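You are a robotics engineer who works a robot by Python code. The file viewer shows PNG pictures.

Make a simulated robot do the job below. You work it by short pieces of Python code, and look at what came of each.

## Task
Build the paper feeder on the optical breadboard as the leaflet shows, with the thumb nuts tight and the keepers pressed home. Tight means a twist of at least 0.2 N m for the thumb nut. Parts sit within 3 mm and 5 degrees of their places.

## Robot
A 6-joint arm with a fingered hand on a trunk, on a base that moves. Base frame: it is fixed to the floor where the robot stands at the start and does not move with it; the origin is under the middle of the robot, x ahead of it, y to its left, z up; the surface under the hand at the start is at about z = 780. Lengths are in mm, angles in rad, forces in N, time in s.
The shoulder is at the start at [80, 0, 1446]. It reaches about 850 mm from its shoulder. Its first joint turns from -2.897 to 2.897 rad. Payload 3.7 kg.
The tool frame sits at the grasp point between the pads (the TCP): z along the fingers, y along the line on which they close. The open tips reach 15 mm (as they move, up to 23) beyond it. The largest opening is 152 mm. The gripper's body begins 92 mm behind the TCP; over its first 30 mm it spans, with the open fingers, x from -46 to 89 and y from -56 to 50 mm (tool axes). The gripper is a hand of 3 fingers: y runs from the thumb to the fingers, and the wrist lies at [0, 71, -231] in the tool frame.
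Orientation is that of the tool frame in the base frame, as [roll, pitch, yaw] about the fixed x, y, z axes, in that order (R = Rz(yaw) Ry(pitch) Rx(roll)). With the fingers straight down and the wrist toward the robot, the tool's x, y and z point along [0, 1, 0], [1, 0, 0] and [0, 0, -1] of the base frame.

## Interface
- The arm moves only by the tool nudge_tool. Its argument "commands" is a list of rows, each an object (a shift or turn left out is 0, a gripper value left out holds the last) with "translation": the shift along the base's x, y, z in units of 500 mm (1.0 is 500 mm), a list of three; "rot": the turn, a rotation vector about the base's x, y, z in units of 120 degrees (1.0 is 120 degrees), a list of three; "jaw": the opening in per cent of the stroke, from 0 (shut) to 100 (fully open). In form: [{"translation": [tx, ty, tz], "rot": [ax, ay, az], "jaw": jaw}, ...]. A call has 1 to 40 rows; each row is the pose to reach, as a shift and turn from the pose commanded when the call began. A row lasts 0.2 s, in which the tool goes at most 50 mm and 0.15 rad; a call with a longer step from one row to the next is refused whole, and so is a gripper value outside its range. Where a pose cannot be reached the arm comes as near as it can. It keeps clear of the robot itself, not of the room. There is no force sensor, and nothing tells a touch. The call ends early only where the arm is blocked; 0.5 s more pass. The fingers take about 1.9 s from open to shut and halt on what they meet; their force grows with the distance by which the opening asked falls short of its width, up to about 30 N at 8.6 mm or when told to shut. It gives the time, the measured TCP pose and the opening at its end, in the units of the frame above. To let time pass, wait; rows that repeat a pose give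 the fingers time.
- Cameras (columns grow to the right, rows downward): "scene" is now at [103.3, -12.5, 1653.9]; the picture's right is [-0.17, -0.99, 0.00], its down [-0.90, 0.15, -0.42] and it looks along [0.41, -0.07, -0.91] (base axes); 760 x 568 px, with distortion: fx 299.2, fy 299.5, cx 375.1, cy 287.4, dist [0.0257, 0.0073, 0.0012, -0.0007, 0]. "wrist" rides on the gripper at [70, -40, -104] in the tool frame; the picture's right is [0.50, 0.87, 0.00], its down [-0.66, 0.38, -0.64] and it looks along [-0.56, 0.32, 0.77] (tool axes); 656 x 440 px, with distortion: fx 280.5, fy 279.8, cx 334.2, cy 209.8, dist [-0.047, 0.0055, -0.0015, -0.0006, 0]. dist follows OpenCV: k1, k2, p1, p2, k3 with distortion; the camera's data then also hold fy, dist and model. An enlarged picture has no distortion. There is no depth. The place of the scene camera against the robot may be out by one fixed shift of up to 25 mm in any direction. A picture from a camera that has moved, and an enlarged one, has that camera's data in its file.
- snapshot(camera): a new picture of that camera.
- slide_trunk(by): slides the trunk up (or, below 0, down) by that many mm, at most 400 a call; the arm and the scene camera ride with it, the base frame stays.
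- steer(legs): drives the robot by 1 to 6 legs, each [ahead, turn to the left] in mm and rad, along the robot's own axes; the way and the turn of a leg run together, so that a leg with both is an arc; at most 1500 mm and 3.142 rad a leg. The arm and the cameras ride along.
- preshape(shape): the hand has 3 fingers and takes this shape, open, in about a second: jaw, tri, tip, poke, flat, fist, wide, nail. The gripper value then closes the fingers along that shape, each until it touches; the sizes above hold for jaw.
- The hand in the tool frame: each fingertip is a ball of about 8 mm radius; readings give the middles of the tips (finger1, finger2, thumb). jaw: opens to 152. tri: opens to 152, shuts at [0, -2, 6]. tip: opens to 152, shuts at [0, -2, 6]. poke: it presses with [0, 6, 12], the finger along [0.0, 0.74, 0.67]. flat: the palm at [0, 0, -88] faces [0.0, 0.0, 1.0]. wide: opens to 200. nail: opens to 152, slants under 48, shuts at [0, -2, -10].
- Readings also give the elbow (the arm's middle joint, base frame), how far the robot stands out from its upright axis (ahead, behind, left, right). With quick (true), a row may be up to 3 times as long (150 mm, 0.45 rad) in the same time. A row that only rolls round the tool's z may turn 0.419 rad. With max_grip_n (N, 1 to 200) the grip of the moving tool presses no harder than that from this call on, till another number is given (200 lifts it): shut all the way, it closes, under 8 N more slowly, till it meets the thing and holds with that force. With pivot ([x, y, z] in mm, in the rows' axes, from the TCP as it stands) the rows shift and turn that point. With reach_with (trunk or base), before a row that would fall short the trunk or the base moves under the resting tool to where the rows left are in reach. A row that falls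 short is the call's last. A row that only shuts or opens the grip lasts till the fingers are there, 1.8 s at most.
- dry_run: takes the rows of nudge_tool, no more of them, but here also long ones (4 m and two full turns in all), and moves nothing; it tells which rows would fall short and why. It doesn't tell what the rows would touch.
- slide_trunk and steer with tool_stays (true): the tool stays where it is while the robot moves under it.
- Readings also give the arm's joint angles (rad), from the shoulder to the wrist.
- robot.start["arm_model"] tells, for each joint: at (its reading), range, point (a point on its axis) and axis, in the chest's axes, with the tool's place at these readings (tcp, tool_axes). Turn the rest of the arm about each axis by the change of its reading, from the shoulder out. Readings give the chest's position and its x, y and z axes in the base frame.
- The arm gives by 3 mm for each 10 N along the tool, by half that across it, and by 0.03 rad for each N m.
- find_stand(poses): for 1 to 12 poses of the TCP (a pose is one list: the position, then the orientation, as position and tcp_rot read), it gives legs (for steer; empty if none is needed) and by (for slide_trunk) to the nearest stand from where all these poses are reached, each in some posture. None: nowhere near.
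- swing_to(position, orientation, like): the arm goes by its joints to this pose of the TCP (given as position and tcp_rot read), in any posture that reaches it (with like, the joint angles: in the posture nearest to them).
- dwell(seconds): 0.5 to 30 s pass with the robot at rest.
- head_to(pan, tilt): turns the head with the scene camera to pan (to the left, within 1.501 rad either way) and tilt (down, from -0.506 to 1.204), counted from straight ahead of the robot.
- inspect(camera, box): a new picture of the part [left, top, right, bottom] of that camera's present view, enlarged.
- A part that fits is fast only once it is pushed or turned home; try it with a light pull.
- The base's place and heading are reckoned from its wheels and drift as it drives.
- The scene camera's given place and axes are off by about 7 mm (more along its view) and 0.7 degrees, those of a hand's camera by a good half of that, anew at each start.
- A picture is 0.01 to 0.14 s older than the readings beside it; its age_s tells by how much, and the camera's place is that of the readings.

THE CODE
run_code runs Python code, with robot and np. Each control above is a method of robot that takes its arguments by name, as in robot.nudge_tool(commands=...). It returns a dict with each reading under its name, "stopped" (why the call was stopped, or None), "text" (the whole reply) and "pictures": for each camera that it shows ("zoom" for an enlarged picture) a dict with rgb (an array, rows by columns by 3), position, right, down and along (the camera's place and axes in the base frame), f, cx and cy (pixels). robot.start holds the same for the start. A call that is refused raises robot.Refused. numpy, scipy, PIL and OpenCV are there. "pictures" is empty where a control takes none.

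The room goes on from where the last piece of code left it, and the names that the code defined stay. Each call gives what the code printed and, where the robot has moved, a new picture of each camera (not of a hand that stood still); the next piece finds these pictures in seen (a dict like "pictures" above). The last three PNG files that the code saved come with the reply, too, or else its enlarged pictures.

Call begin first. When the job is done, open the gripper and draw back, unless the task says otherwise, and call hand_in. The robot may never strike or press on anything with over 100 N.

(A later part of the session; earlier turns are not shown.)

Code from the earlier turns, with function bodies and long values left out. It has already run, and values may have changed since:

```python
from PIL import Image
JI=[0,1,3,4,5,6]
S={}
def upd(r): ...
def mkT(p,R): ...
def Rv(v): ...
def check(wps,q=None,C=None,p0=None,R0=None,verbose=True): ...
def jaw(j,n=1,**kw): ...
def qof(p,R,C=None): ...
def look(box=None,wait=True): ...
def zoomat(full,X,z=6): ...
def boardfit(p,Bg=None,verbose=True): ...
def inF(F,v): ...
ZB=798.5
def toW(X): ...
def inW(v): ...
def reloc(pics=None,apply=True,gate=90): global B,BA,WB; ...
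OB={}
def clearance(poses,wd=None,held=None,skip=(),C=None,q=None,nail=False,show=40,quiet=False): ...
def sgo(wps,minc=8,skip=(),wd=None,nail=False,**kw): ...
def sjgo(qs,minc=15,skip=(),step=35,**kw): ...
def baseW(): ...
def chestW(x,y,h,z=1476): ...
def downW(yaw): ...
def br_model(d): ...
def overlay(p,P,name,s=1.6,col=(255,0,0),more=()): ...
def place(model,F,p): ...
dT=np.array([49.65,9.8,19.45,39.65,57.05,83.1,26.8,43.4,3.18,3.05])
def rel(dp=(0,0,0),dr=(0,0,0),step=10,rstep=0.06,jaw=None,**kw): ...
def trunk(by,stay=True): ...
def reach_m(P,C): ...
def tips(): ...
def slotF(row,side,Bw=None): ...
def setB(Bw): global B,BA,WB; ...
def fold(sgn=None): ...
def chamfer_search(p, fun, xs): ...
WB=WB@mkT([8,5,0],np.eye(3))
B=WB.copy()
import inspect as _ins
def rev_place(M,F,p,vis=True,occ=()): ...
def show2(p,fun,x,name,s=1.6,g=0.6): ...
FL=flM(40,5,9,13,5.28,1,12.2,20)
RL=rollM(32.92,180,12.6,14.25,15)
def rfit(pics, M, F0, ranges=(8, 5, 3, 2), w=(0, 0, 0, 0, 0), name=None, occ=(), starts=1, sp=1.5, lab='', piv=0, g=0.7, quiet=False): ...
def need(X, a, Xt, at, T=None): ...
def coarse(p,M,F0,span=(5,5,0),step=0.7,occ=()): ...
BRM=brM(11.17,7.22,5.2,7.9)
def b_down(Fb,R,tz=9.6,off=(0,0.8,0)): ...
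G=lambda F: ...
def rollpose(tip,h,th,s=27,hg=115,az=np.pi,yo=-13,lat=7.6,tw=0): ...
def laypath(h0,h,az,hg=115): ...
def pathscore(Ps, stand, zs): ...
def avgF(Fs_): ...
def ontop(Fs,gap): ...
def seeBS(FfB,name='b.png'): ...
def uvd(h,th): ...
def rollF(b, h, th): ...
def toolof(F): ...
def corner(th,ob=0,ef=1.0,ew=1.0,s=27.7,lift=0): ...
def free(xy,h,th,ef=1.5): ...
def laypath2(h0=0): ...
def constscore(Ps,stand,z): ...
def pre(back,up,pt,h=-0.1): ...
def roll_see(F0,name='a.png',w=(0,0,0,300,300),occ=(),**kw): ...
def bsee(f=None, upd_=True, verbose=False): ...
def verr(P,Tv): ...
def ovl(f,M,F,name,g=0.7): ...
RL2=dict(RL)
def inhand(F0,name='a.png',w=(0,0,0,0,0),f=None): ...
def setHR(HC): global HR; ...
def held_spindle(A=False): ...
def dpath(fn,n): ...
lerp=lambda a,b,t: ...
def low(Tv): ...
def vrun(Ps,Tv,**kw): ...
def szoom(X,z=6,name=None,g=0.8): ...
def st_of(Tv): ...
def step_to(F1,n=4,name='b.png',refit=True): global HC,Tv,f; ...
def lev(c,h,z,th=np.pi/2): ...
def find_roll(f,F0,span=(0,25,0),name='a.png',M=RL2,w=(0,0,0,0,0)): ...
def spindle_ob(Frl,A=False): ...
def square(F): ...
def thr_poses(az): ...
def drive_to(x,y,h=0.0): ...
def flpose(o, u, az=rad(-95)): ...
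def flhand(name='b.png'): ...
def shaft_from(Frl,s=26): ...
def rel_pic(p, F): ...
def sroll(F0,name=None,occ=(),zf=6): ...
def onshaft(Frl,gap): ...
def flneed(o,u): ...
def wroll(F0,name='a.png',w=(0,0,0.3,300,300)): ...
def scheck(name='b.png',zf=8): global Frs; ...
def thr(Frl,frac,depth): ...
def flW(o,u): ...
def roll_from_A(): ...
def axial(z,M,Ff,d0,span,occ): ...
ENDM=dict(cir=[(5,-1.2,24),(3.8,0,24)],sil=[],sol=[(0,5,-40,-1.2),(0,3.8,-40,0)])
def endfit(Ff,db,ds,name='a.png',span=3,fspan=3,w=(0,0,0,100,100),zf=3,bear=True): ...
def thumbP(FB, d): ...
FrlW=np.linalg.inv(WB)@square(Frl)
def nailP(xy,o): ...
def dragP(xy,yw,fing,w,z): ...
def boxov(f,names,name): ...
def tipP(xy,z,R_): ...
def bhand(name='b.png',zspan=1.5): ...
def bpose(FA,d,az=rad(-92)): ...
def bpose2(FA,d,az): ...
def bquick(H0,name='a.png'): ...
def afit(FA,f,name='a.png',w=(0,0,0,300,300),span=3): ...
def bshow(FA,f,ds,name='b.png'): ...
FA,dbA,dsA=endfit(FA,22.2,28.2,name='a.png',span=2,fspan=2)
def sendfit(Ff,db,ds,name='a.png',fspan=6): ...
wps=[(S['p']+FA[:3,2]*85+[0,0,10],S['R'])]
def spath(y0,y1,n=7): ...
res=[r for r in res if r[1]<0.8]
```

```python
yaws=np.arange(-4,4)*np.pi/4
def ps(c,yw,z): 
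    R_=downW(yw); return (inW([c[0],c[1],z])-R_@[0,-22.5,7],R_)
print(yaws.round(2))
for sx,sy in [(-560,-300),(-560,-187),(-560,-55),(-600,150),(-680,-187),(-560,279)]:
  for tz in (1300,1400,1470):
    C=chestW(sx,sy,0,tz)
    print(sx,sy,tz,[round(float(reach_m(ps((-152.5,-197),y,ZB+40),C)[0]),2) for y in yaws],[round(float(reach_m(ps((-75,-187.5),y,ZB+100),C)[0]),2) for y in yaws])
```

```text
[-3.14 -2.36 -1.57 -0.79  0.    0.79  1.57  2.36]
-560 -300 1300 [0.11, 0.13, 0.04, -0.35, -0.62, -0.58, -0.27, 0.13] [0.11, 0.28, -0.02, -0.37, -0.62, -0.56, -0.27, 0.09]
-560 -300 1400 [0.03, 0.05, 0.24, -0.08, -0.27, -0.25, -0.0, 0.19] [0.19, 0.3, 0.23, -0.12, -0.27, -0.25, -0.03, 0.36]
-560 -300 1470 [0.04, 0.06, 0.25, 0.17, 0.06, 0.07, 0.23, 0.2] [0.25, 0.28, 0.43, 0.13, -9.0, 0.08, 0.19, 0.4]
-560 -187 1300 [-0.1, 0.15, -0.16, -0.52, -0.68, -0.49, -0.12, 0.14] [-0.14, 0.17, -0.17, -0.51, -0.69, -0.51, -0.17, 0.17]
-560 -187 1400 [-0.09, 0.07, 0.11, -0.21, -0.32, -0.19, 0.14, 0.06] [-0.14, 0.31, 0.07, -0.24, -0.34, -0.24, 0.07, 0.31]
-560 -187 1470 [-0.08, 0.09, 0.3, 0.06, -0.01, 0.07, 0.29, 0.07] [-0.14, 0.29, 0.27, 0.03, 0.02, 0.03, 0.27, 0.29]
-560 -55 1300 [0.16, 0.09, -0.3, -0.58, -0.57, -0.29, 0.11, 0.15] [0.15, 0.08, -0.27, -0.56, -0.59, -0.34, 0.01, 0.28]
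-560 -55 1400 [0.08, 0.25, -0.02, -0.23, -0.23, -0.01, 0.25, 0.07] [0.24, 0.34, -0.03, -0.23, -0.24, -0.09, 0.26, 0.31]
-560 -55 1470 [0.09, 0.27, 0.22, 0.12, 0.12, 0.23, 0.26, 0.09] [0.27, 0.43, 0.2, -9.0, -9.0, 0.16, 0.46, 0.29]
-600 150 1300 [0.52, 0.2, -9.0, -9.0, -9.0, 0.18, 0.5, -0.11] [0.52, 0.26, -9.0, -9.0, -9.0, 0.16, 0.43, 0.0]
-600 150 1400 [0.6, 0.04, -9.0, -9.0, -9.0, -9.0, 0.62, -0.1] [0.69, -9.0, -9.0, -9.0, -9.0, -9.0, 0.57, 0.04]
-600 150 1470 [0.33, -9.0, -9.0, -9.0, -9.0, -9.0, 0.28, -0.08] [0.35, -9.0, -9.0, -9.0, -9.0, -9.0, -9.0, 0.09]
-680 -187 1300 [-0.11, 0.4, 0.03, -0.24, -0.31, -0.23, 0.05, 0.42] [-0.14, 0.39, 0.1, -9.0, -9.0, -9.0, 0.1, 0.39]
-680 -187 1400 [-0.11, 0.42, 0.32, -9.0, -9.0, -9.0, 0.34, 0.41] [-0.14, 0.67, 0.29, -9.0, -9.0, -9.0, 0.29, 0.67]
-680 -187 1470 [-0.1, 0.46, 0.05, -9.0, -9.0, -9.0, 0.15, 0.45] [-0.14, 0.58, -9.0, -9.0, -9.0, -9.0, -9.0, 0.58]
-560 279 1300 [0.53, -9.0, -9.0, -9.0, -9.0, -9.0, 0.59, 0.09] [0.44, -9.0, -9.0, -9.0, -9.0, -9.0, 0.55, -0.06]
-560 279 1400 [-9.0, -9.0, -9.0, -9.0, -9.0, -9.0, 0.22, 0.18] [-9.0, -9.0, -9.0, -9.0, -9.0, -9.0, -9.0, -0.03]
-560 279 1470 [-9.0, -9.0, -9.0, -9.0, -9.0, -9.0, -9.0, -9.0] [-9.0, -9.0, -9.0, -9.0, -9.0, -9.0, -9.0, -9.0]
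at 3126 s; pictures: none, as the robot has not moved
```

```python
P=spath(-np.pi/2-0.044,-np.pi)
res=[]
for sx in (-560,-580,-600,-620,-650):
    for sy in range(-120,101,30):
        for tz in (1380,1410,1440,1470):
            C=chestW(sx,sy,0,tz); ms=[reach_m(p,C) for p in P]; res.append((min(m[0] for m in ms),sx,sy,tz,[round(float(m[0]),2) for m in ms]))
res.sort(reverse=True)
for r in res[:8]: print(r)
C=chestW(*res[0][1:3],0,res[0][3])
for p in P: print(reach_m(p,C)[1][JI])
```

```text
(np.float64(0.053929021348455564), -620, -120, 1470, [0.4, 0.21, 0.06, 0.21, 0.37, 0.41, 0.39, 0.38, 0.05, 0.08, 0.11])
(np.float64(0.04609969548028242), -650, -90, 1470, [0.05, 0.28, 0.11, 0.25, 0.4, 0.53, 0.5, 0.46, 0.13, 0.16, 0.21])
(np.float64(0.045831428382678396), -650, -120, 1470, [0.27, 0.29, 0.12, 0.27, 0.42, 0.5, 0.47, 0.38, 0.05, 0.07, 0.1])
(np.float64(0.04140008036253895), -620, -90, 1470, [0.4, 0.2, 0.04, 0.19, 0.34, 0.44, 0.42, 0.4, 0.14, 0.17, 0.21])
(np.float64(0.03172917216692284), -650, -120, 1440, [0.36, 0.18, 0.04, 0.18, 0.34, 0.49, 0.48, 0.35, 0.03, 0.05, 0.08])
(np.float64(0.03061210531762404), -620, -60, 1470, [0.27, 0.2, 0.03, 0.17, 0.32, 0.48, 0.45, 0.44, 0.22, 0.26, 0.31])
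(np.float64(0.024053992808562796), -600, -120, 1470, [0.35, 0.17, 0.02, 0.17, 0.33, 0.35, 0.33, 0.32, 0.06, 0.08, 0.11])
(np.float64(0.022951367697544578), -650, -90, 1440, [0.37, 0.17, 0.02, 0.17, 0.32, 0.47, 0.51, 0.42, 0.11, 0.13, 0.17])
[ 0.42  0.43  0.89  0.64 -1.61  1.13]
[ 0.42  0.38  1.18  0.66 -1.79  1.27]
[ 0.42  0.37  1.38  0.7  -1.95  1.4 ]
[ 0.42  0.33  1.44  0.71 -1.8   1.61]
[ 0.4   0.29  1.5   0.69 -1.64  1.83]
[ 0.36  0.26  1.55  0.62 -1.48  2.06]
[ 0.31  0.24  1.58  0.51 -1.33  2.32]
[ 0.25  0.23  1.59  0.34 -1.21  2.62]
[ 0.18  0.24  1.57  0.13 -1.13  2.95]
[ 0.18  0.24  1.43  0.14 -0.98  2.93]
[ 0.18  0.25  1.25  0.16 -0.82  2.89]
at 3126 s; pictures: none, as the robot has not moved
```

```python
def hspin(y=-22.5,z=7):
    pts=[[x,y,z,33] for x in range(-60,61,20)]
    for s in (-1,1):
        pts+=[[s*92.5,y+37*np.cos(a),z+37*np.sin(a),3.5] for a in np.arange(0,6.28,0.15)]
        pts+=[[s*113,y+8*np.cos(a),z+8*np.sin(a),5.5] for a in np.arange(0,6.28,0.5)]+[[s*100,y,z,9]]
    return np.array(pts,float)
def spath(y0,y1):
    c0=np.array([-152.5,-197]); c1=np.array([-75,-187.5]); cm=np.array([-137,-187.5])
    K=[(c0,0,40),(c0,0,70),(cm,0.1,100),(cm,0.25,120),(cm,0.4,125),(cm,0.55,125),(cm*.7+c1*.3,0.7,125),(cm*.3+c1*.7,0.85,125),(c1,1,125),(c1,1,100),(c1,1,62)]
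    return [ps(c,y0+(y1-y0)*u,ZB+z) for c,u,z in K]
SK=('roll','flA','flB','shaft')
for y0,y1 in [(-np.pi/2-0.044,-np.pi),(np.pi/2-0.044,np.pi)]:
    P=spath(y0,y1); res=[]
    for sx in (-560,-580,-600,-620,-650):
        for sy in range(-330,101,20):
            for tz in (1440,1472):
                C=chestW(sx,sy,0,tz); ms=[reach_m(p,C) for p in P]; res.append((round(float(min(m[0] for m in ms)),2),sx,sy,tz,[round(float(m[0]),2) for m in ms]))
    res.sort(reverse=True)
    for r in res[:5]: print(r)
    clearance(P[:-1],wd=80,held=hspin(),skip=SK,C=chestW(*res[0][1:3],0,res[0][3]))
    clearance(P[:1]+P[-1:],wd=125,skip=SK,C=chestW(*res[0][1:3],0,res[0][3]))
```

```text
(0.22, -600, -70, 1472, [0.35, 0.23, 0.22, 0.27, 0.38, 0.33, 0.32, 0.34, 0.22, 0.24, 0.29])
(0.21, -600, -30, 1472, [0.25, 0.24, 0.21, 0.25, 0.35, 0.39, 0.38, 0.39, 0.33, 0.36, 0.42])
(0.21, -600, -50, 1472, [0.37, 0.23, 0.21, 0.26, 0.36, 0.36, 0.35, 0.37, 0.27, 0.3, 0.36])
(0.21, -620, -70, 1472, [0.31, 0.28, 0.27, 0.31, 0.41, 0.38, 0.37, 0.4, 0.21, 0.23, 0.28])
(0.18, -580, -70, 1472, [0.29, 0.18, 0.18, 0.23, 0.34, 0.28, 0.27, 0.29, 0.23, 0.26, 0.3])
clear: board -0(held@0), TR 3(held@9), TL 3(held@9), table 16(held@0), SL 28(held@5), SR 37(f21@0)
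clear: TR 26(f11@0), SR 31(f21@0), board 33(f10@0)
(0.22, -620, -310, 1472, [0.31, 0.25, 0.24, 0.27, 0.38, 0.4, 0.39, 0.41, 0.22, 0.25, 0.3])
(0.19, -600, -310, 1472, [0.32, 0.2, 0.19, 0.23, 0.34, 0.34, 0.33, 0.35, 0.23, 0.26, 0.31])
(0.18, -600, -330, 1472, [0.34, 0.2, 0.18, 0.22, 0.33, 0.38, 0.36, 0.38, 0.29, 0.32, 0.37])
(0.18, -650, -310, 1440, [0.31, 0.22, 0.21, 0.25, 0.35, 0.47, 0.48, 0.48, 0.18, 0.2, 0.24])
(0.17, -600, -290, 1472, [0.32, 0.2, 0.19, 0.25, 0.36, 0.31, 0.31, 0.33, 0.17, 0.2, 0.24])
clear: board -0(held@0), TR 3(held@9), TL 3(held@9), table 16(held@0), SR 29(held@5)
clear: board 33(f10@0)
at 3126 s; pictures: none, as the robot has not moved
```

```python
print(baseW())
```

```text
[-611.06  287.53   -0.04]
at 3126 s; pictures: none, as the robot has not moved
```

```python
upd(robot.preshape(shape='jaw')); jaw(80,2,max_grip_n=20)
reloc()
drive_to(-602,-55,0.0); print(S['C'][2,3])
```

```text
reloc: 507 of 2088, turn 0.0014, shift [0.21 2.47] at [-67. 162.] spread [146. 527.]
reloc: 486 of 1422, turn 0.0021, shift [ 3.26 13.34] at [-76. 133.] spread [134. 417.]
base [-607.04  -50.98   -0.03]
1473.1
at 3140 s; pictures: scene, wrist
```

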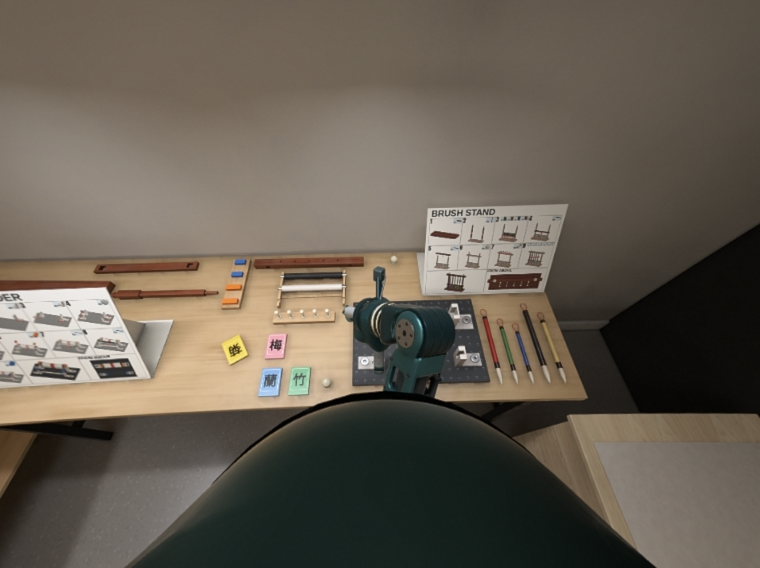

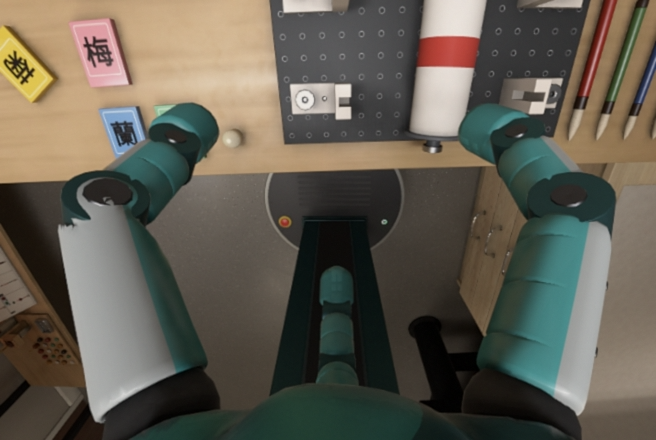

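```python
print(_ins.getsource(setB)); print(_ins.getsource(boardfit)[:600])
c0=np.array([-152.5,-197]); y0=-np.pi/2-0.044
Pa=ps(c0,-2.2,ZB+190); Pb=ps(c0,-1.8,ZB+135); Pc=ps(c0,y0,ZB+108)
print([round(reach_m(p,S['C'])[0],2) for p in (Pa,Pb,Pc)])
sjgo([qof(Pa) if False else reach_m(Pa,S['C'])[1]])
sgo([Pb,Pc],minc=8)
Tv,f=bsee(verbose=True); print(toW(Tv[:3,3])-toW(f['Tt'][:3,3]))
```

```text
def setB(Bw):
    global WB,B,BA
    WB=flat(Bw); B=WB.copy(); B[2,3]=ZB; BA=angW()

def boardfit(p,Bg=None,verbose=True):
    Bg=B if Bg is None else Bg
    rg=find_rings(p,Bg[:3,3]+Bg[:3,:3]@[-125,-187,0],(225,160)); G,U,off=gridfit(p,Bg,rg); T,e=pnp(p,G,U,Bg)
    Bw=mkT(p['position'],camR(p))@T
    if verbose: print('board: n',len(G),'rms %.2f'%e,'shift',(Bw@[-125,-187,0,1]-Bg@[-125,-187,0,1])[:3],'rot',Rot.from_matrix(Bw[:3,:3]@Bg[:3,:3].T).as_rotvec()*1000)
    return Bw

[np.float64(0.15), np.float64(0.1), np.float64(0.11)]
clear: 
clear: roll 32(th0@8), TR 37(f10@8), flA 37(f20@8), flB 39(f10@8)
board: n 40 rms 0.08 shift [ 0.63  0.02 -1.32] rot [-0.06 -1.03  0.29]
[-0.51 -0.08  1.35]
at 3144 s; pictures: scene, wrist
```

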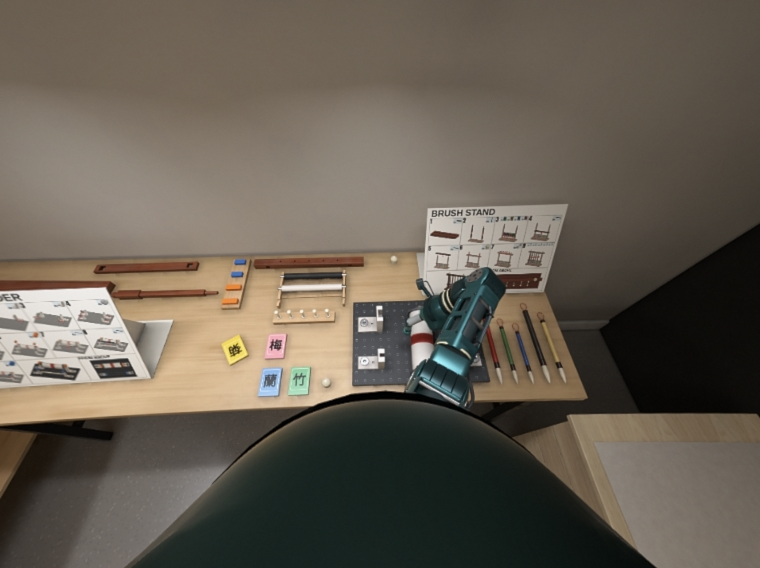

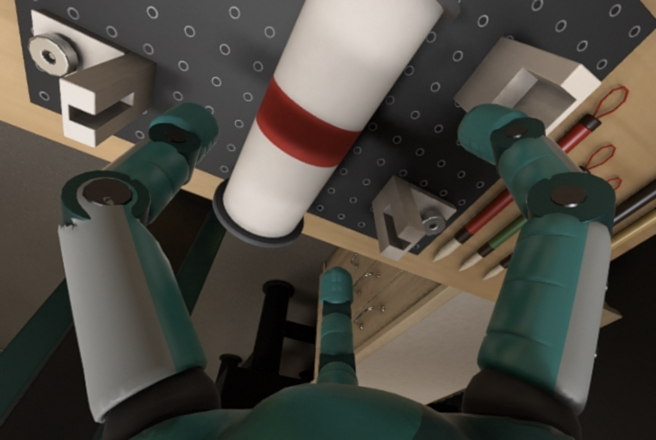

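```python
print(FrlW.round(3))
Frl=WB@FrlW
Frl=rfit([f,zoomat(f,inF(Frl,[0,0,-40]),2.0)],RL2,Frl,ranges=(6,3,2),w=(0,0,0,0,0),name='a.png',lab='roll',starts=4,sp=1)
Fv=np.linalg.inv(WB)@Tv@np.linalg.inv(f['Tt'])@Frl; print(Fv[:3,3],Fv[:3,2].round(4).tolist())
print((np.linalg.inv(f['Tt'])@Frl).round(3))
```

```text
[[   0.04    0.      1.   -151.6 ]
 [   1.     -0.     -0.04 -196.84]
 [   0.      1.     -0.    836.81]
 [   0.      0.      0.      1.  ]]
roll W [-151.52 -197.31  836.58] axis [0.999, -0.043, 0.0] fit 246/288
[-152.1  -197.4   837.92] [0.9991, -0.043, -0.0007]
[[  0.     0.     1.     0.63]
 [ -1.    -0.     0.   -20.27]
 [  0.    -1.     0.    78.47]
 [  0.     0.     0.     1.  ]]
at 3144 s; pictures: a.png
```

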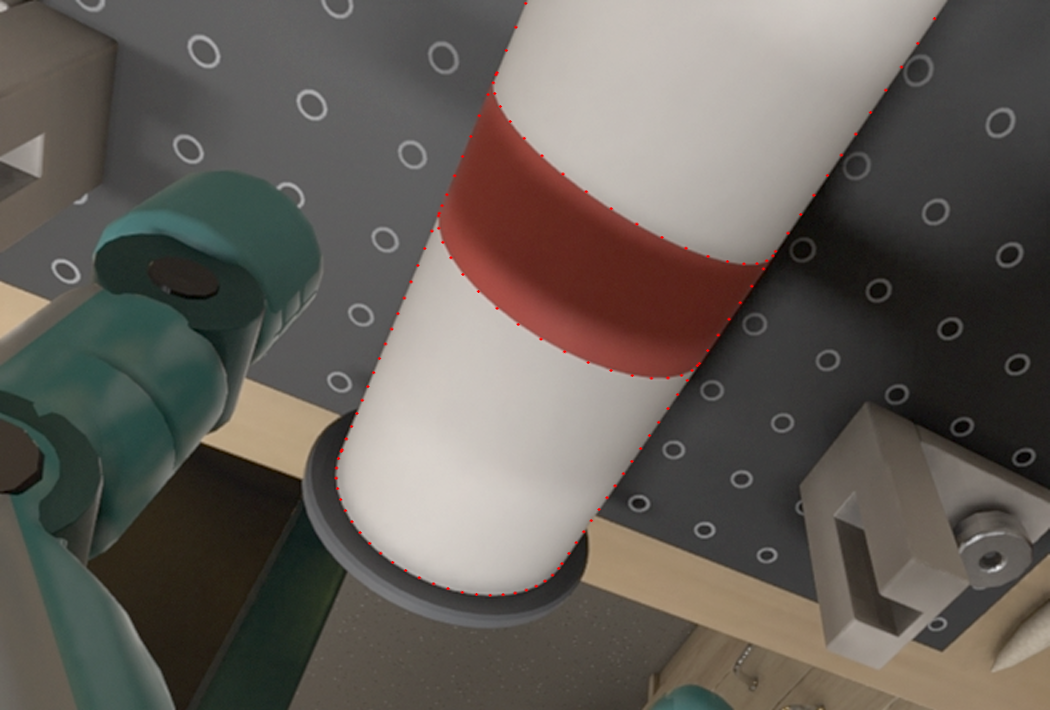

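```python
def gpose(Frl,y=-20.,z=2.):
    a=Frl[:3,2].copy(); a[2]=0; a/=np.linalg.norm(a); zz=np.array([0,0,-1.]); R_=np.array([a,np.cross(zz,a),zz]).T
    return (Frl[:3,3]-R_@[0,y,z],R_)
G=gpose(Frl); print(toW(G[0]),reach_m(G,S['C'])[0])
sgo([(G[0]+[0,0,40],G[1]),G],minc=3,skip=(),step=12)
f=look(); Frl=rfit([f,zoomat(f,inF(Frl,[0,0,-40]),2.0)],RL2,Frl,ranges=(6,3,2),w=(0,0,0,0,0),name='a.png',lab='roll',starts=4,sp=1)
print((np.linalg.inv(f['Tt'])@Frl).round(3))
```

```text
[-152.37 -217.3   838.58] 0.2705383521645166
clear: roll 4(th1@5), flB 23(f11@5), flA 23(f21@4), board 26(f10@5), shaft 26(th0@5), TR 29(f11@4), SR 34(f21@4)
roll W [-150.75 -198.02  837.19] axis [0.999, -0.042, 0.001] fit 227/278
[[  0.     0.     1.     0.22]
 [ -1.    -0.     0.   -19.68]
 [  0.    -1.     0.     2.7 ]
 [  0.     0.     0.     1.  ]]
at 3147 s; pictures: scene, wrist, a.png
```

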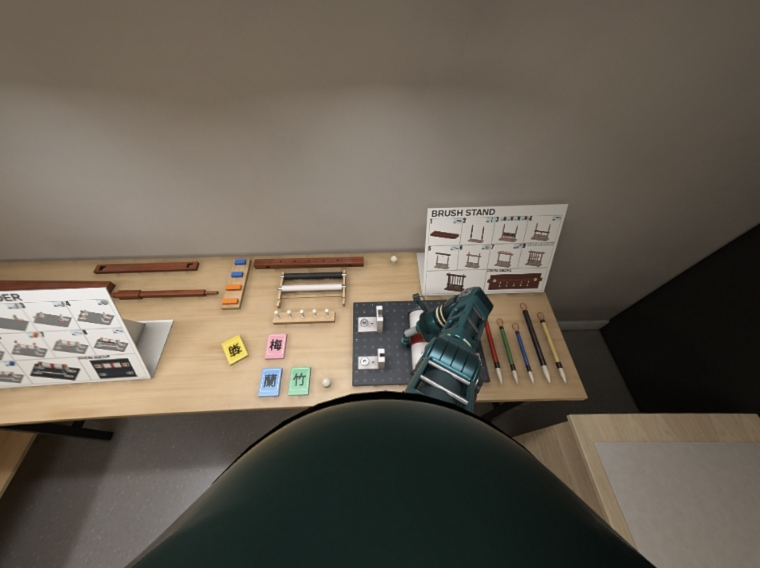

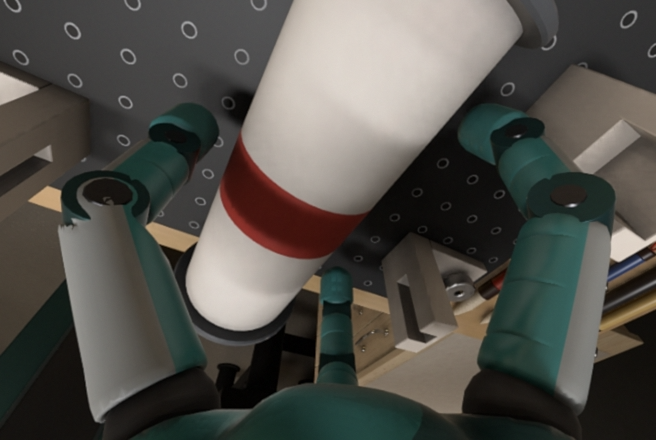

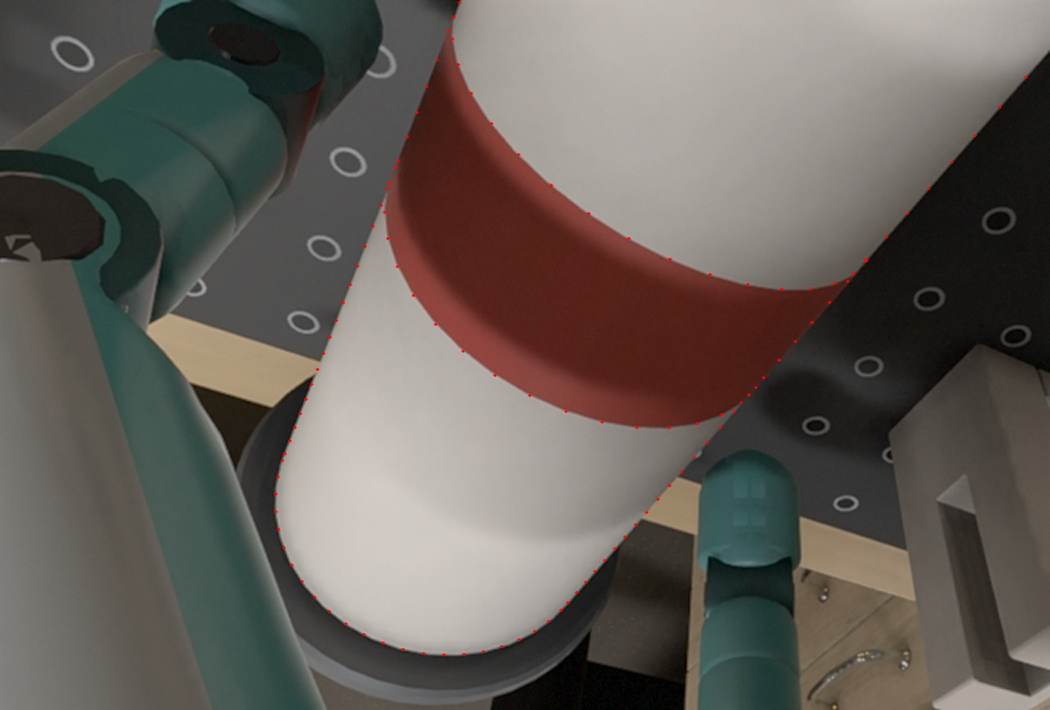

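```python
jaw(0,1,max_grip_n=20)
for i in range(4): tips()
HC=np.linalg.inv(f['Tt'])@Frl
HC=inhand(HC,'a.png')
```

```text
74.7 [[28.3, 16.0, 7.1], [-31.3, 17.5, 6.4], [-0.2, -61.3, 5.8]]
71.4 [[21.8, 12.1, 4.2], [-22.3, 11.7, 3.3], [0.3, -62.6, 5.4]]
71.4 [[21.8, 12.1, 4.2], [-22.3, 11.7, 3.3], [0.3, -62.6, 5.4]]
71.5 [[21.8, 12.1, 4.2], [-22.3, 11.7, 3.3], [0.3, -62.6, 5.4]]
roll W [-153.91 -195.83  835.39] axis [0.998, -0.063, -0.001] fit 47/417
in hand [-2.33, -21.38, 3.04] [1000.0, 21.0, 1.0]
at 3152 s; pictures: scene, wrist, a.png
```

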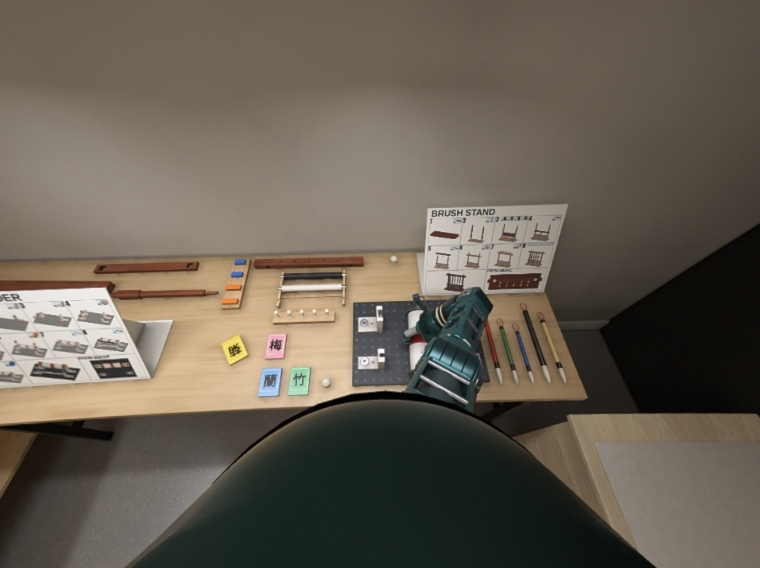

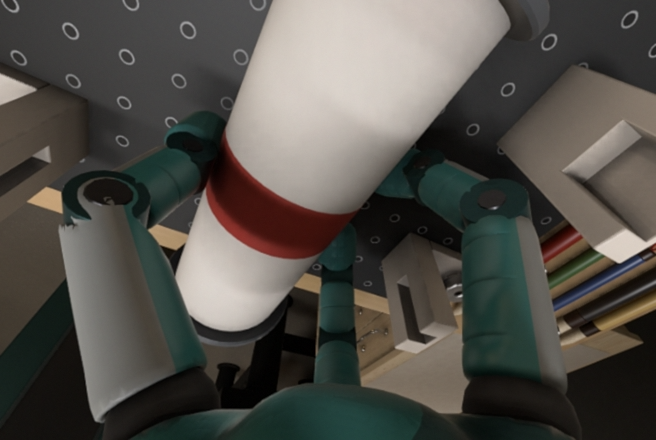

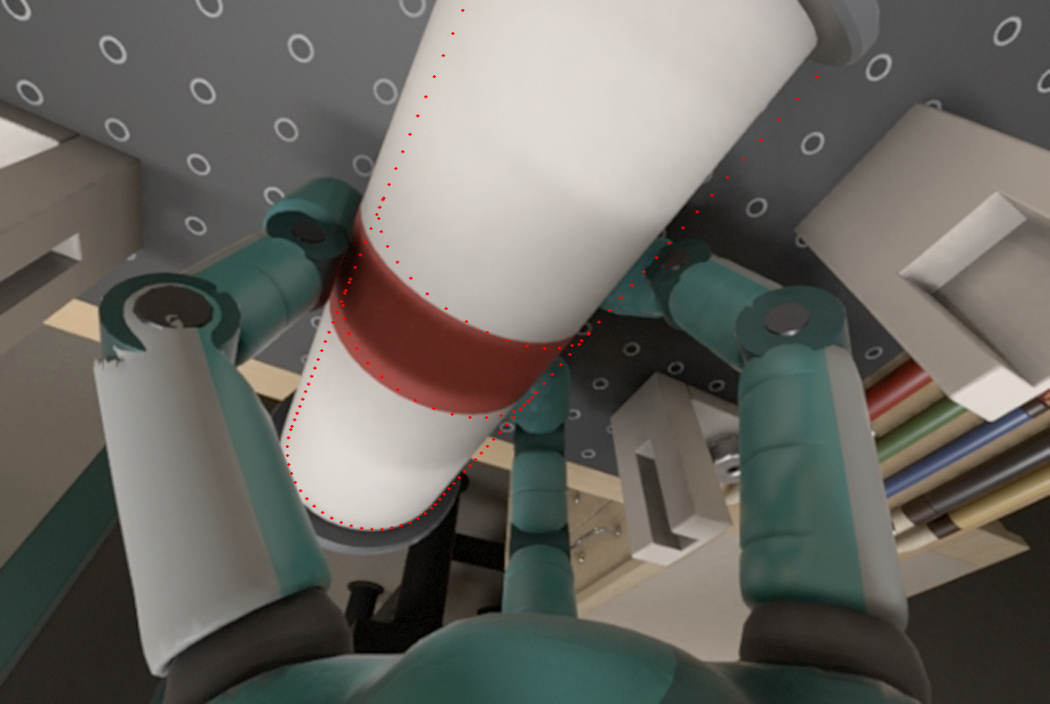

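```python
H0=np.linalg.inv(f['Tt'])@Frl; H0[1,3]=-25
f=look(wait=False); F0=coarse(f,RL2,f['Tt']@H0,(4,4,4),1.0); HC=inhand(np.linalg.inv(f['Tt'])@F0,'a.png',f=f)
```

```text
roll W [-152.34 -192.27  837.15] axis [0.999, -0.044, 0.002] fit 248/414
in hand [-0.91, -25.0, 1.29] [1000.0, 3.0, -2.0]
at 3152 s; pictures: a.png
```

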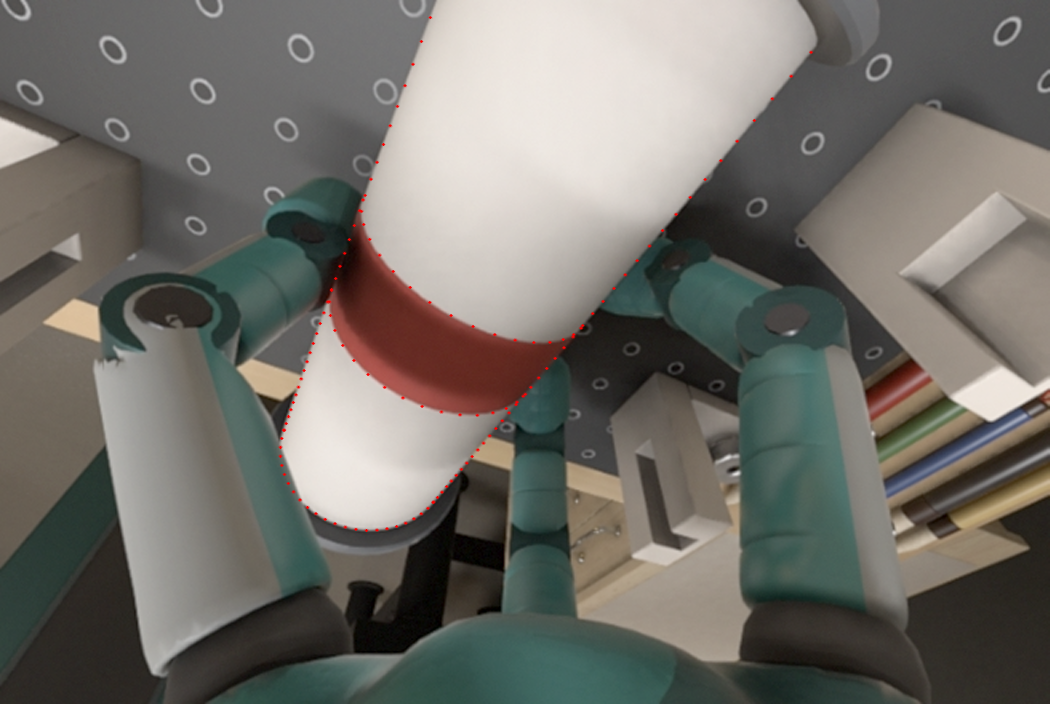

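```python
rel((0,0,15),step=4); tips()
HC1=inhand(HC,'a.png'); tips(); tips(); HC2=inhand(HC1,None)
print((S['Tt']@HC2)[:3,2])
```

```text
71.4 [[22.1, 12.5, 4.1], [-22.2, 13.3, 4.7], [-0.3, -62.7, 5.1]]
roll W [-151.6  -192.45  852.18] axis [0.999, -0.043, 0.005] fit 254/414
in hand [-0.99, -24.89, 1.48] [1000.0, 3.0, -4.0]
71.1 [[21.7, 12.6, 5.1], [-22.2, 13.3, 4.7], [-0.3, -62.7, 5.1]]
71.0 [[21.7, 12.6, 5.1], [-22.2, 13.3, 4.7], [-0.3, -62.7, 5.1]]
roll W [-151.7  -192.47  852.1 ] axis [0.999, -0.043, 0.0] fit 256/414
in hand [-0.99, -24.87, 1.54] [1000.0, 3.0, 0.0]
[ 0.99 -0.17  0.  ]
at 3156 s; pictures: scene, wrist, a.png
```

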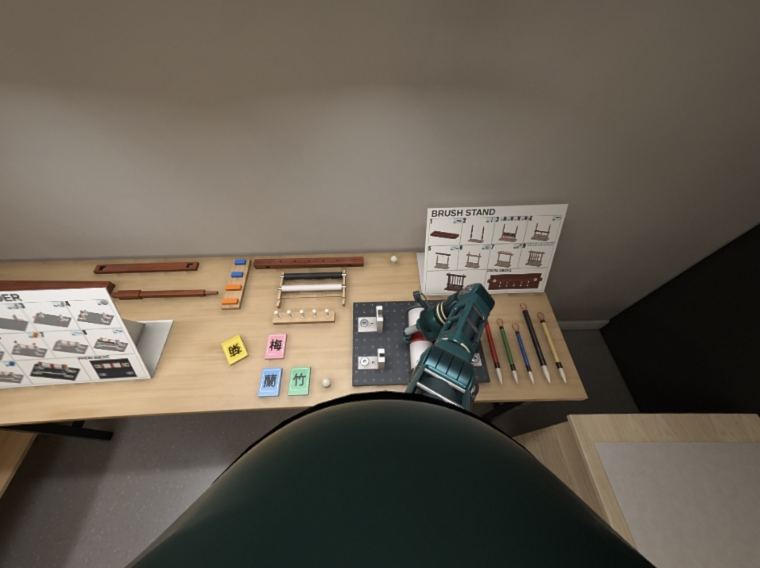

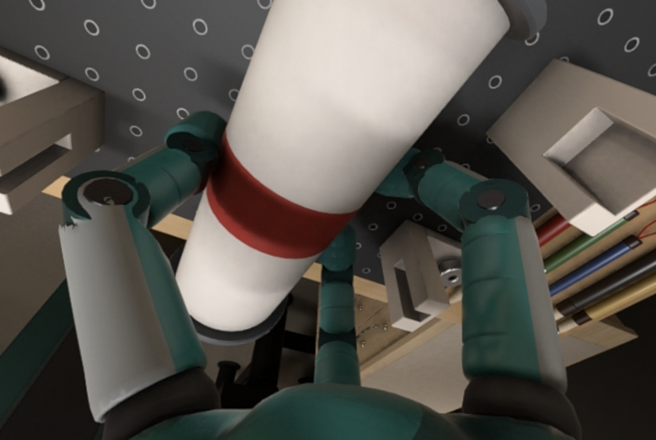

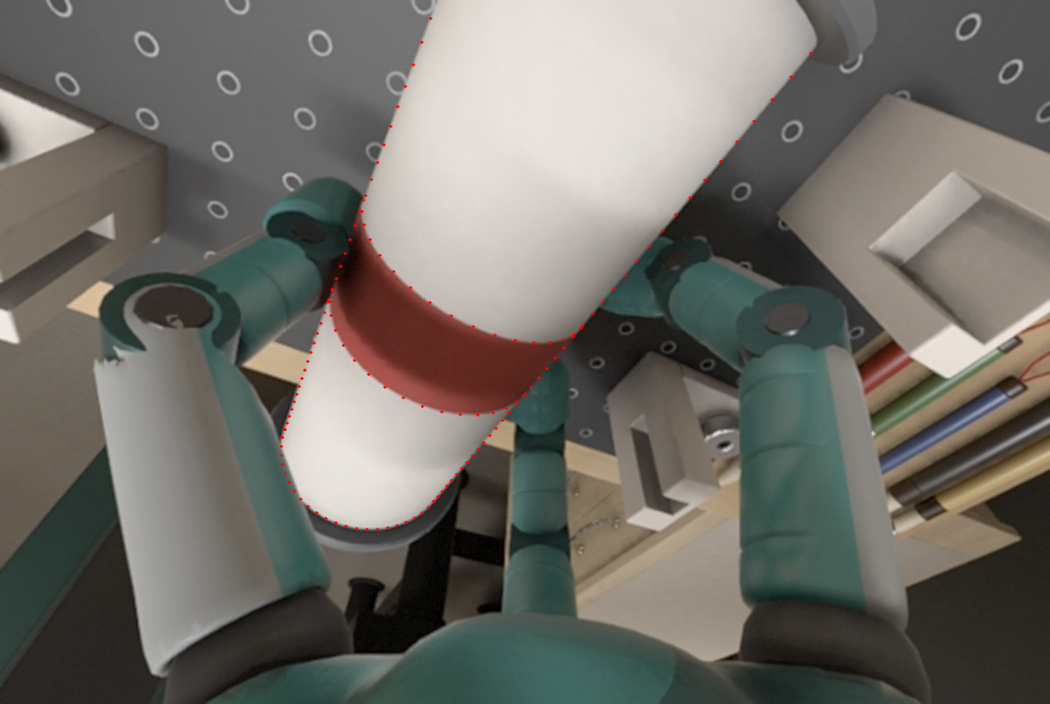

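```python
HC=HC2
def ps2(c,yw,z):
    R_=downW(yw); return (inW([c[0],c[1],z])-R_@HC[:3,3],R_)
c0=np.array([-151.7,-192.5]); c1=np.array([-75,-187.5]); cm=np.array([-137,-187.5]); y1=-np.pi
K=[(c0,0,70),(cm,0.1,98),(cm,0.25,118),(cm,0.4,122),(cm,0.55,122),(cm*.7+c1*.3,0.7,122),(cm*.3+c1*.7,0.85,122),(c1,1,122),(c1,1,108)]
P=[ps2(c,y0+(y1-y0)*u,ZB+z) for c,u,z in K]
S['held']=hspin(-25,1.5)
print(check(P,verbose=False)[:2])
sgo(P,minc=6,skip=SK,wd=80,step=8,rstep=0.04)
tips(); Tv,f=bsee(verbose=True); HC=inhand(HC,'a.png',f=f)
Fv=np.linalg.inv(WB)@Tv@HC; print(Fv[:3,3]-[0,0,ZB],Fv[:3,2].round(4).tolist())
sz=szoom(inW([-75,-187,ZB+80]),4,'c.png')
```

```text
(np.float64(0.25379761387030575), np.float64(0.12758561814764846))
clear: TR 8(held@19), TL 10(held@19), SL 26(held@13), board 30(held@0)
71.1 [[22.0, 11.7, 4.9], [-22.2, 13.3, 4.7], [-0.3, -62.7, 5.1]]
board: n 30 rms 0.07 shift [ 0.63 -0.58 -1.53] rot [-0.92  0.46  0.36]
roll W [ -75.12 -187.49  903.39] axis [-0.0, -1.0, 0.005] fit 255/414
in hand [-1.1, -24.92, 1.68] [1000.0, 2.0, -5.0]
[ -75.85 -187.11  106.44] [-0.0008, -1.0, 0.0041]
at 3167 s; pictures: scene, wrist, a.png, c.png
```

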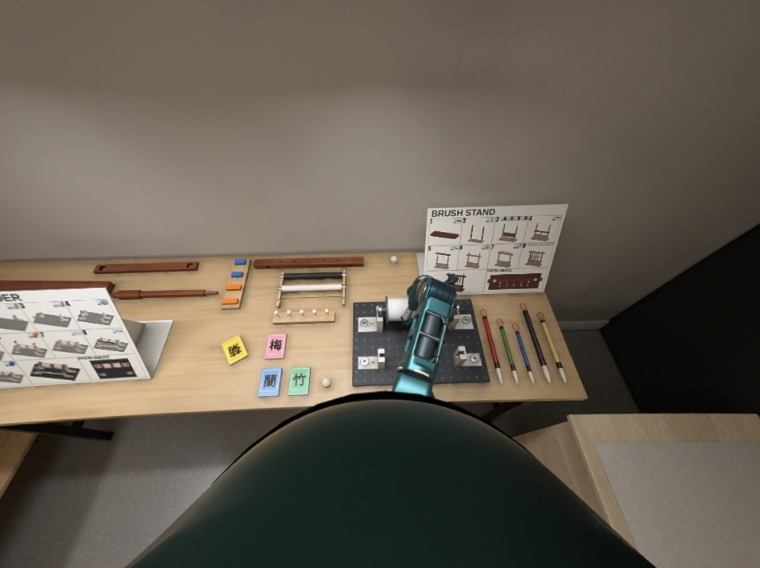

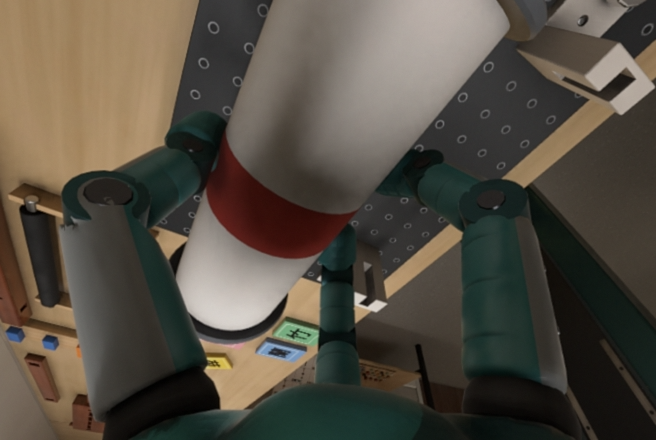

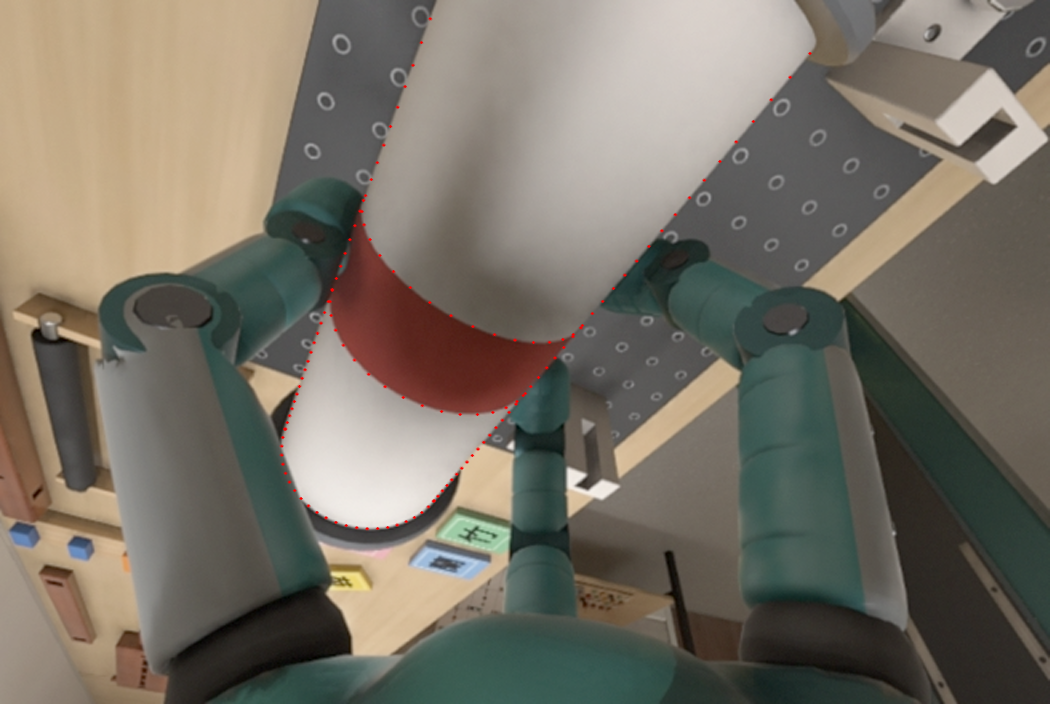

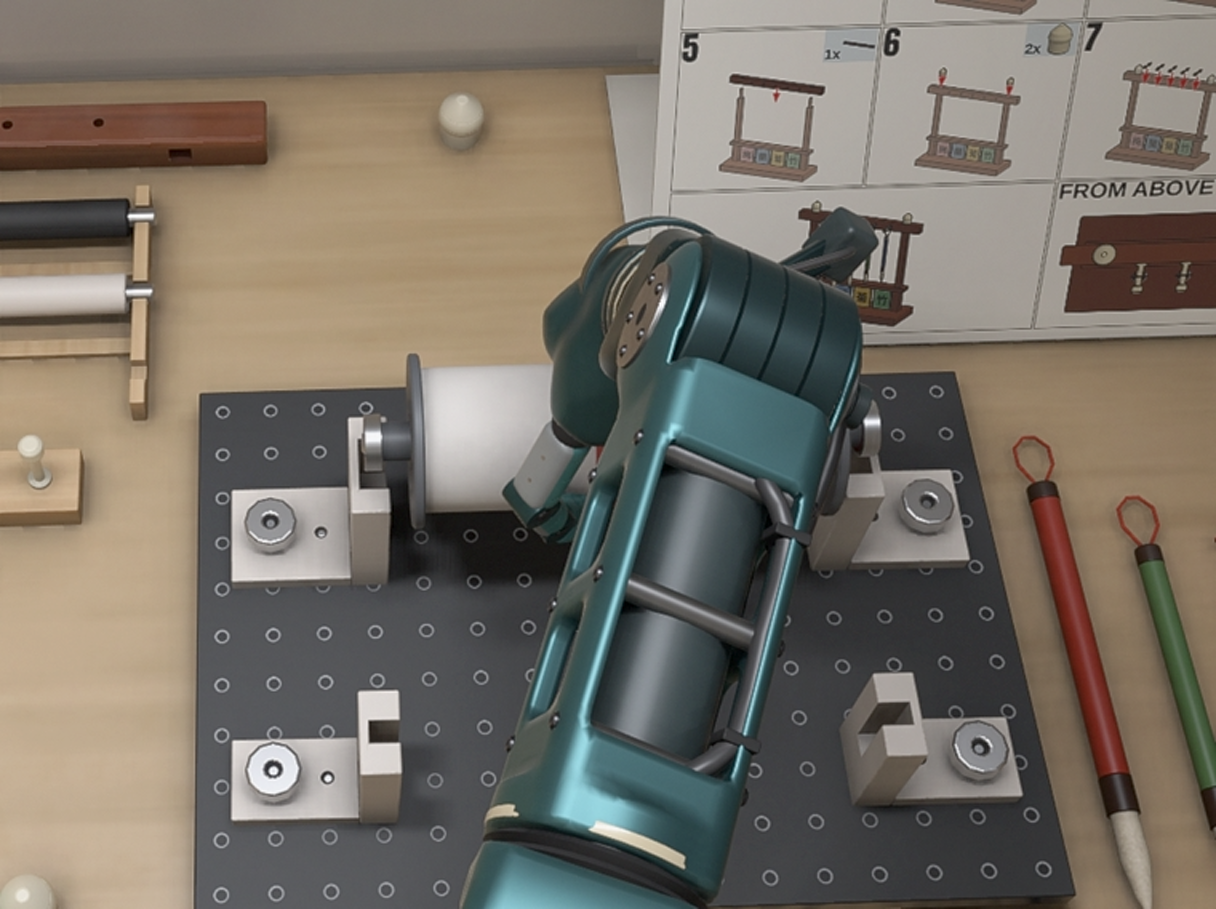

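```python
def spsee(name=None):
    global HC
    Tv,f=bsee(); HC=inhand(HC,name,f=f); X=Tv@HC; Fv=np.linalg.inv(WB)@X
    print('  by board:',Fv[:3,3]-[0,0,ZB],Fv[:3,2].round(4).tolist()); return Tv,X
def ends(z,name='c.png',zf=14,x=-75,ys=(-72,-303)):
    ims=[]
    for y in ys:
        p=szoom(inW([x,y,z])+SOFF,zf); ims.append(np.asarray(p['rgb']))
    h=min(i.shape[0] for i in ims); im=np.hstack([i[:h,i.shape[1]//5:-i.shape[1]//5] for i in ims])
    Image.fromarray((255*(im/255.)**0.8).astype(np.uint8)).save(name)
SOFF=np.zeros(3)
from PIL import Image
X=Tv@HC
dp,dr=need(X[:3,3],X[:3,2],inW([-75,-187.5,ZB+98]),-WB[:3,1],Tv); print(dp,dr)
rel(dp,dr,step=3)
Tv,X=spsee(); ends(ZB+90)
```

```text
[ 0.79 -0.53 -8.44] [ 0. -0.  0.]
roll W [ -73.69 -188.08  895.96] axis [-0.0, -1.0, 0.005] fit 261/414
in hand [-1.06, -24.92, 1.64] [1000.0, 2.0, -6.0]
  by board: [ -74.15 -187.71   98.94] [-0.0005, -1.0, 0.0056]
at 3168 s; pictures: scene, wrist, c.png
```

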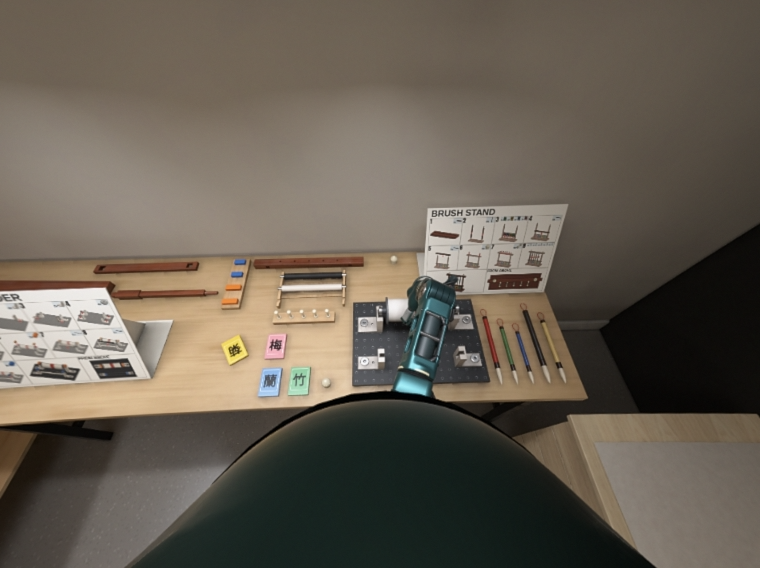

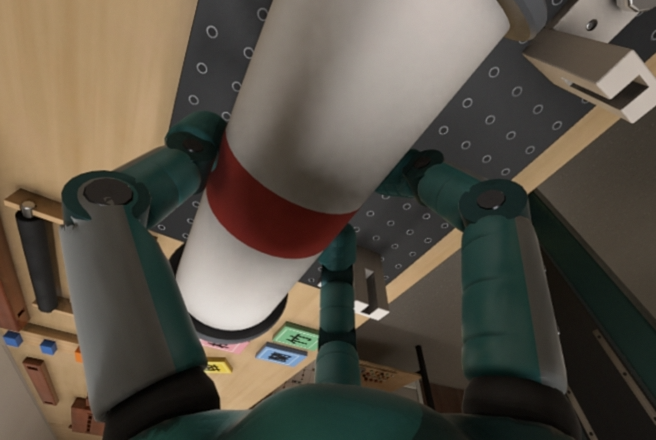

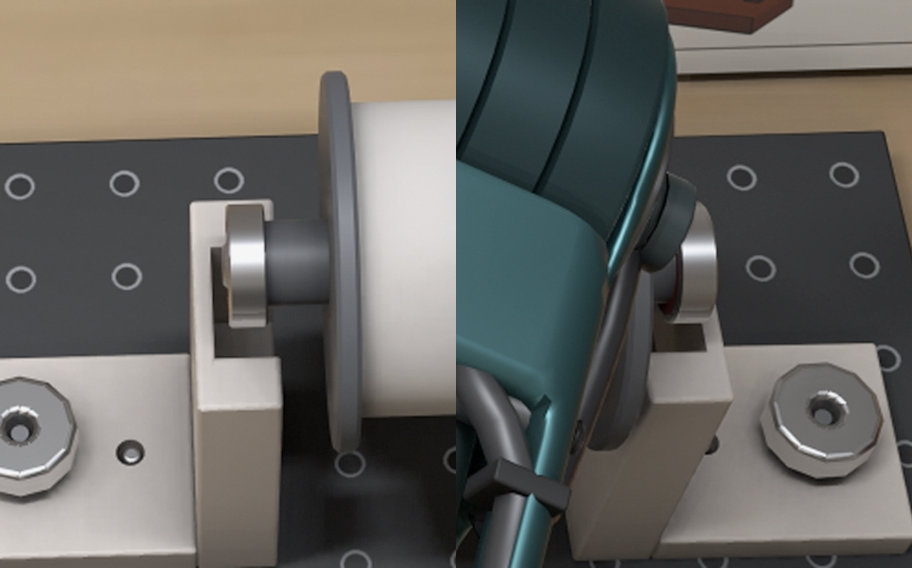

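```python
p=szoom(inW([-125,-187,ZB]),4.5); Bs=boardfit(p)
DS=Bs@np.linalg.inv(B)   # true (board-tied) frame -> where the head picture shows it
zl=szoom((DS@np.r_[inW([-75,-75,ZB+70]),1])[:3],9); zr=szoom((DS@np.r_[inW([-75,-300,ZB+70]),1])[:3],9)
mT=br_model(dT)
def postfit(z,row,side,m,span=2.5):
    F=DS@slotF(row,side); P,Tn,v=place(m,F,z); Pl=m[0]; v=v&(Pl[:,2]>60); P=P[v];Tn=Tn[v]; one=np.ones(len(P),bool)
    xs=[(a,b) for a in np.arange(-span,span+.01,.25) for b in np.arange(-span,span+.01,.1)]
    sc=chamfer_search(z,lambda x,p:(P+WB[:3,0]*x[0]+WB[:3,1]*x[1],Tn,one),xs); x=xs[sc.argmax()]; print('post',side,np.round(x,2)); return P+WB[:3,0]*x[0]+WB[:3,1]*x[1]
out=[]
for z,side,sg in [(zl,'L',-1),(zr,'R',1)]:
    Pp=postfit(z,-75,side,mT)
    Ff=DS@X@mkT([0,0,90*sg],np.eye(3) if sg>0 else Rv(np.array([np.pi,0,0])))
    occ=[(RL,DS@X)]; df=axial(z,FL,Ff,0,3,occ); Ff2=Ff@mkT([0,0,df],np.eye(3)); oc=[(FL,Ff2)]
    db=axial(z,BRM,Ff,22,3,oc); oc2=oc+[(BRM,Ff@mkT([0,0,db],np.eye(3)))]; ds=axial(z,ENDM,Ff,28,3,oc2) if side=='L' else 28
    print(side,'flange %.1f bearing %.1f shaft %.1f'%(df,db-22,ds-28))
    Q=[Pp]+[a[0][a[2]] for a in (rev_place(FL,Ff2,z,True,occ),rev_place(BRM,Ff@mkT([0,0,db],np.eye(3)),z,True,oc),rev_place(ENDM,Ff@mkT([0,0,ds],np.eye(3)),z,True,oc2))]
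    overlay(z,np.vstack(Q),'a.png' if side=='L' else 'b.png',1.6)
```

```text
board: n 64 rms 0.05 shift [-0.03 -0.39  0.39] rot [-0.49 -0.42  0.33]
post L [-0.5  0.6]
L flange 0.4 bearing 0.4 shaft -0.5
post R [-1.25  0.1 ]
R flange 0.6 bearing 0.9 shaft 0.0
at 3168 s; pictures: a.png, b.png
```

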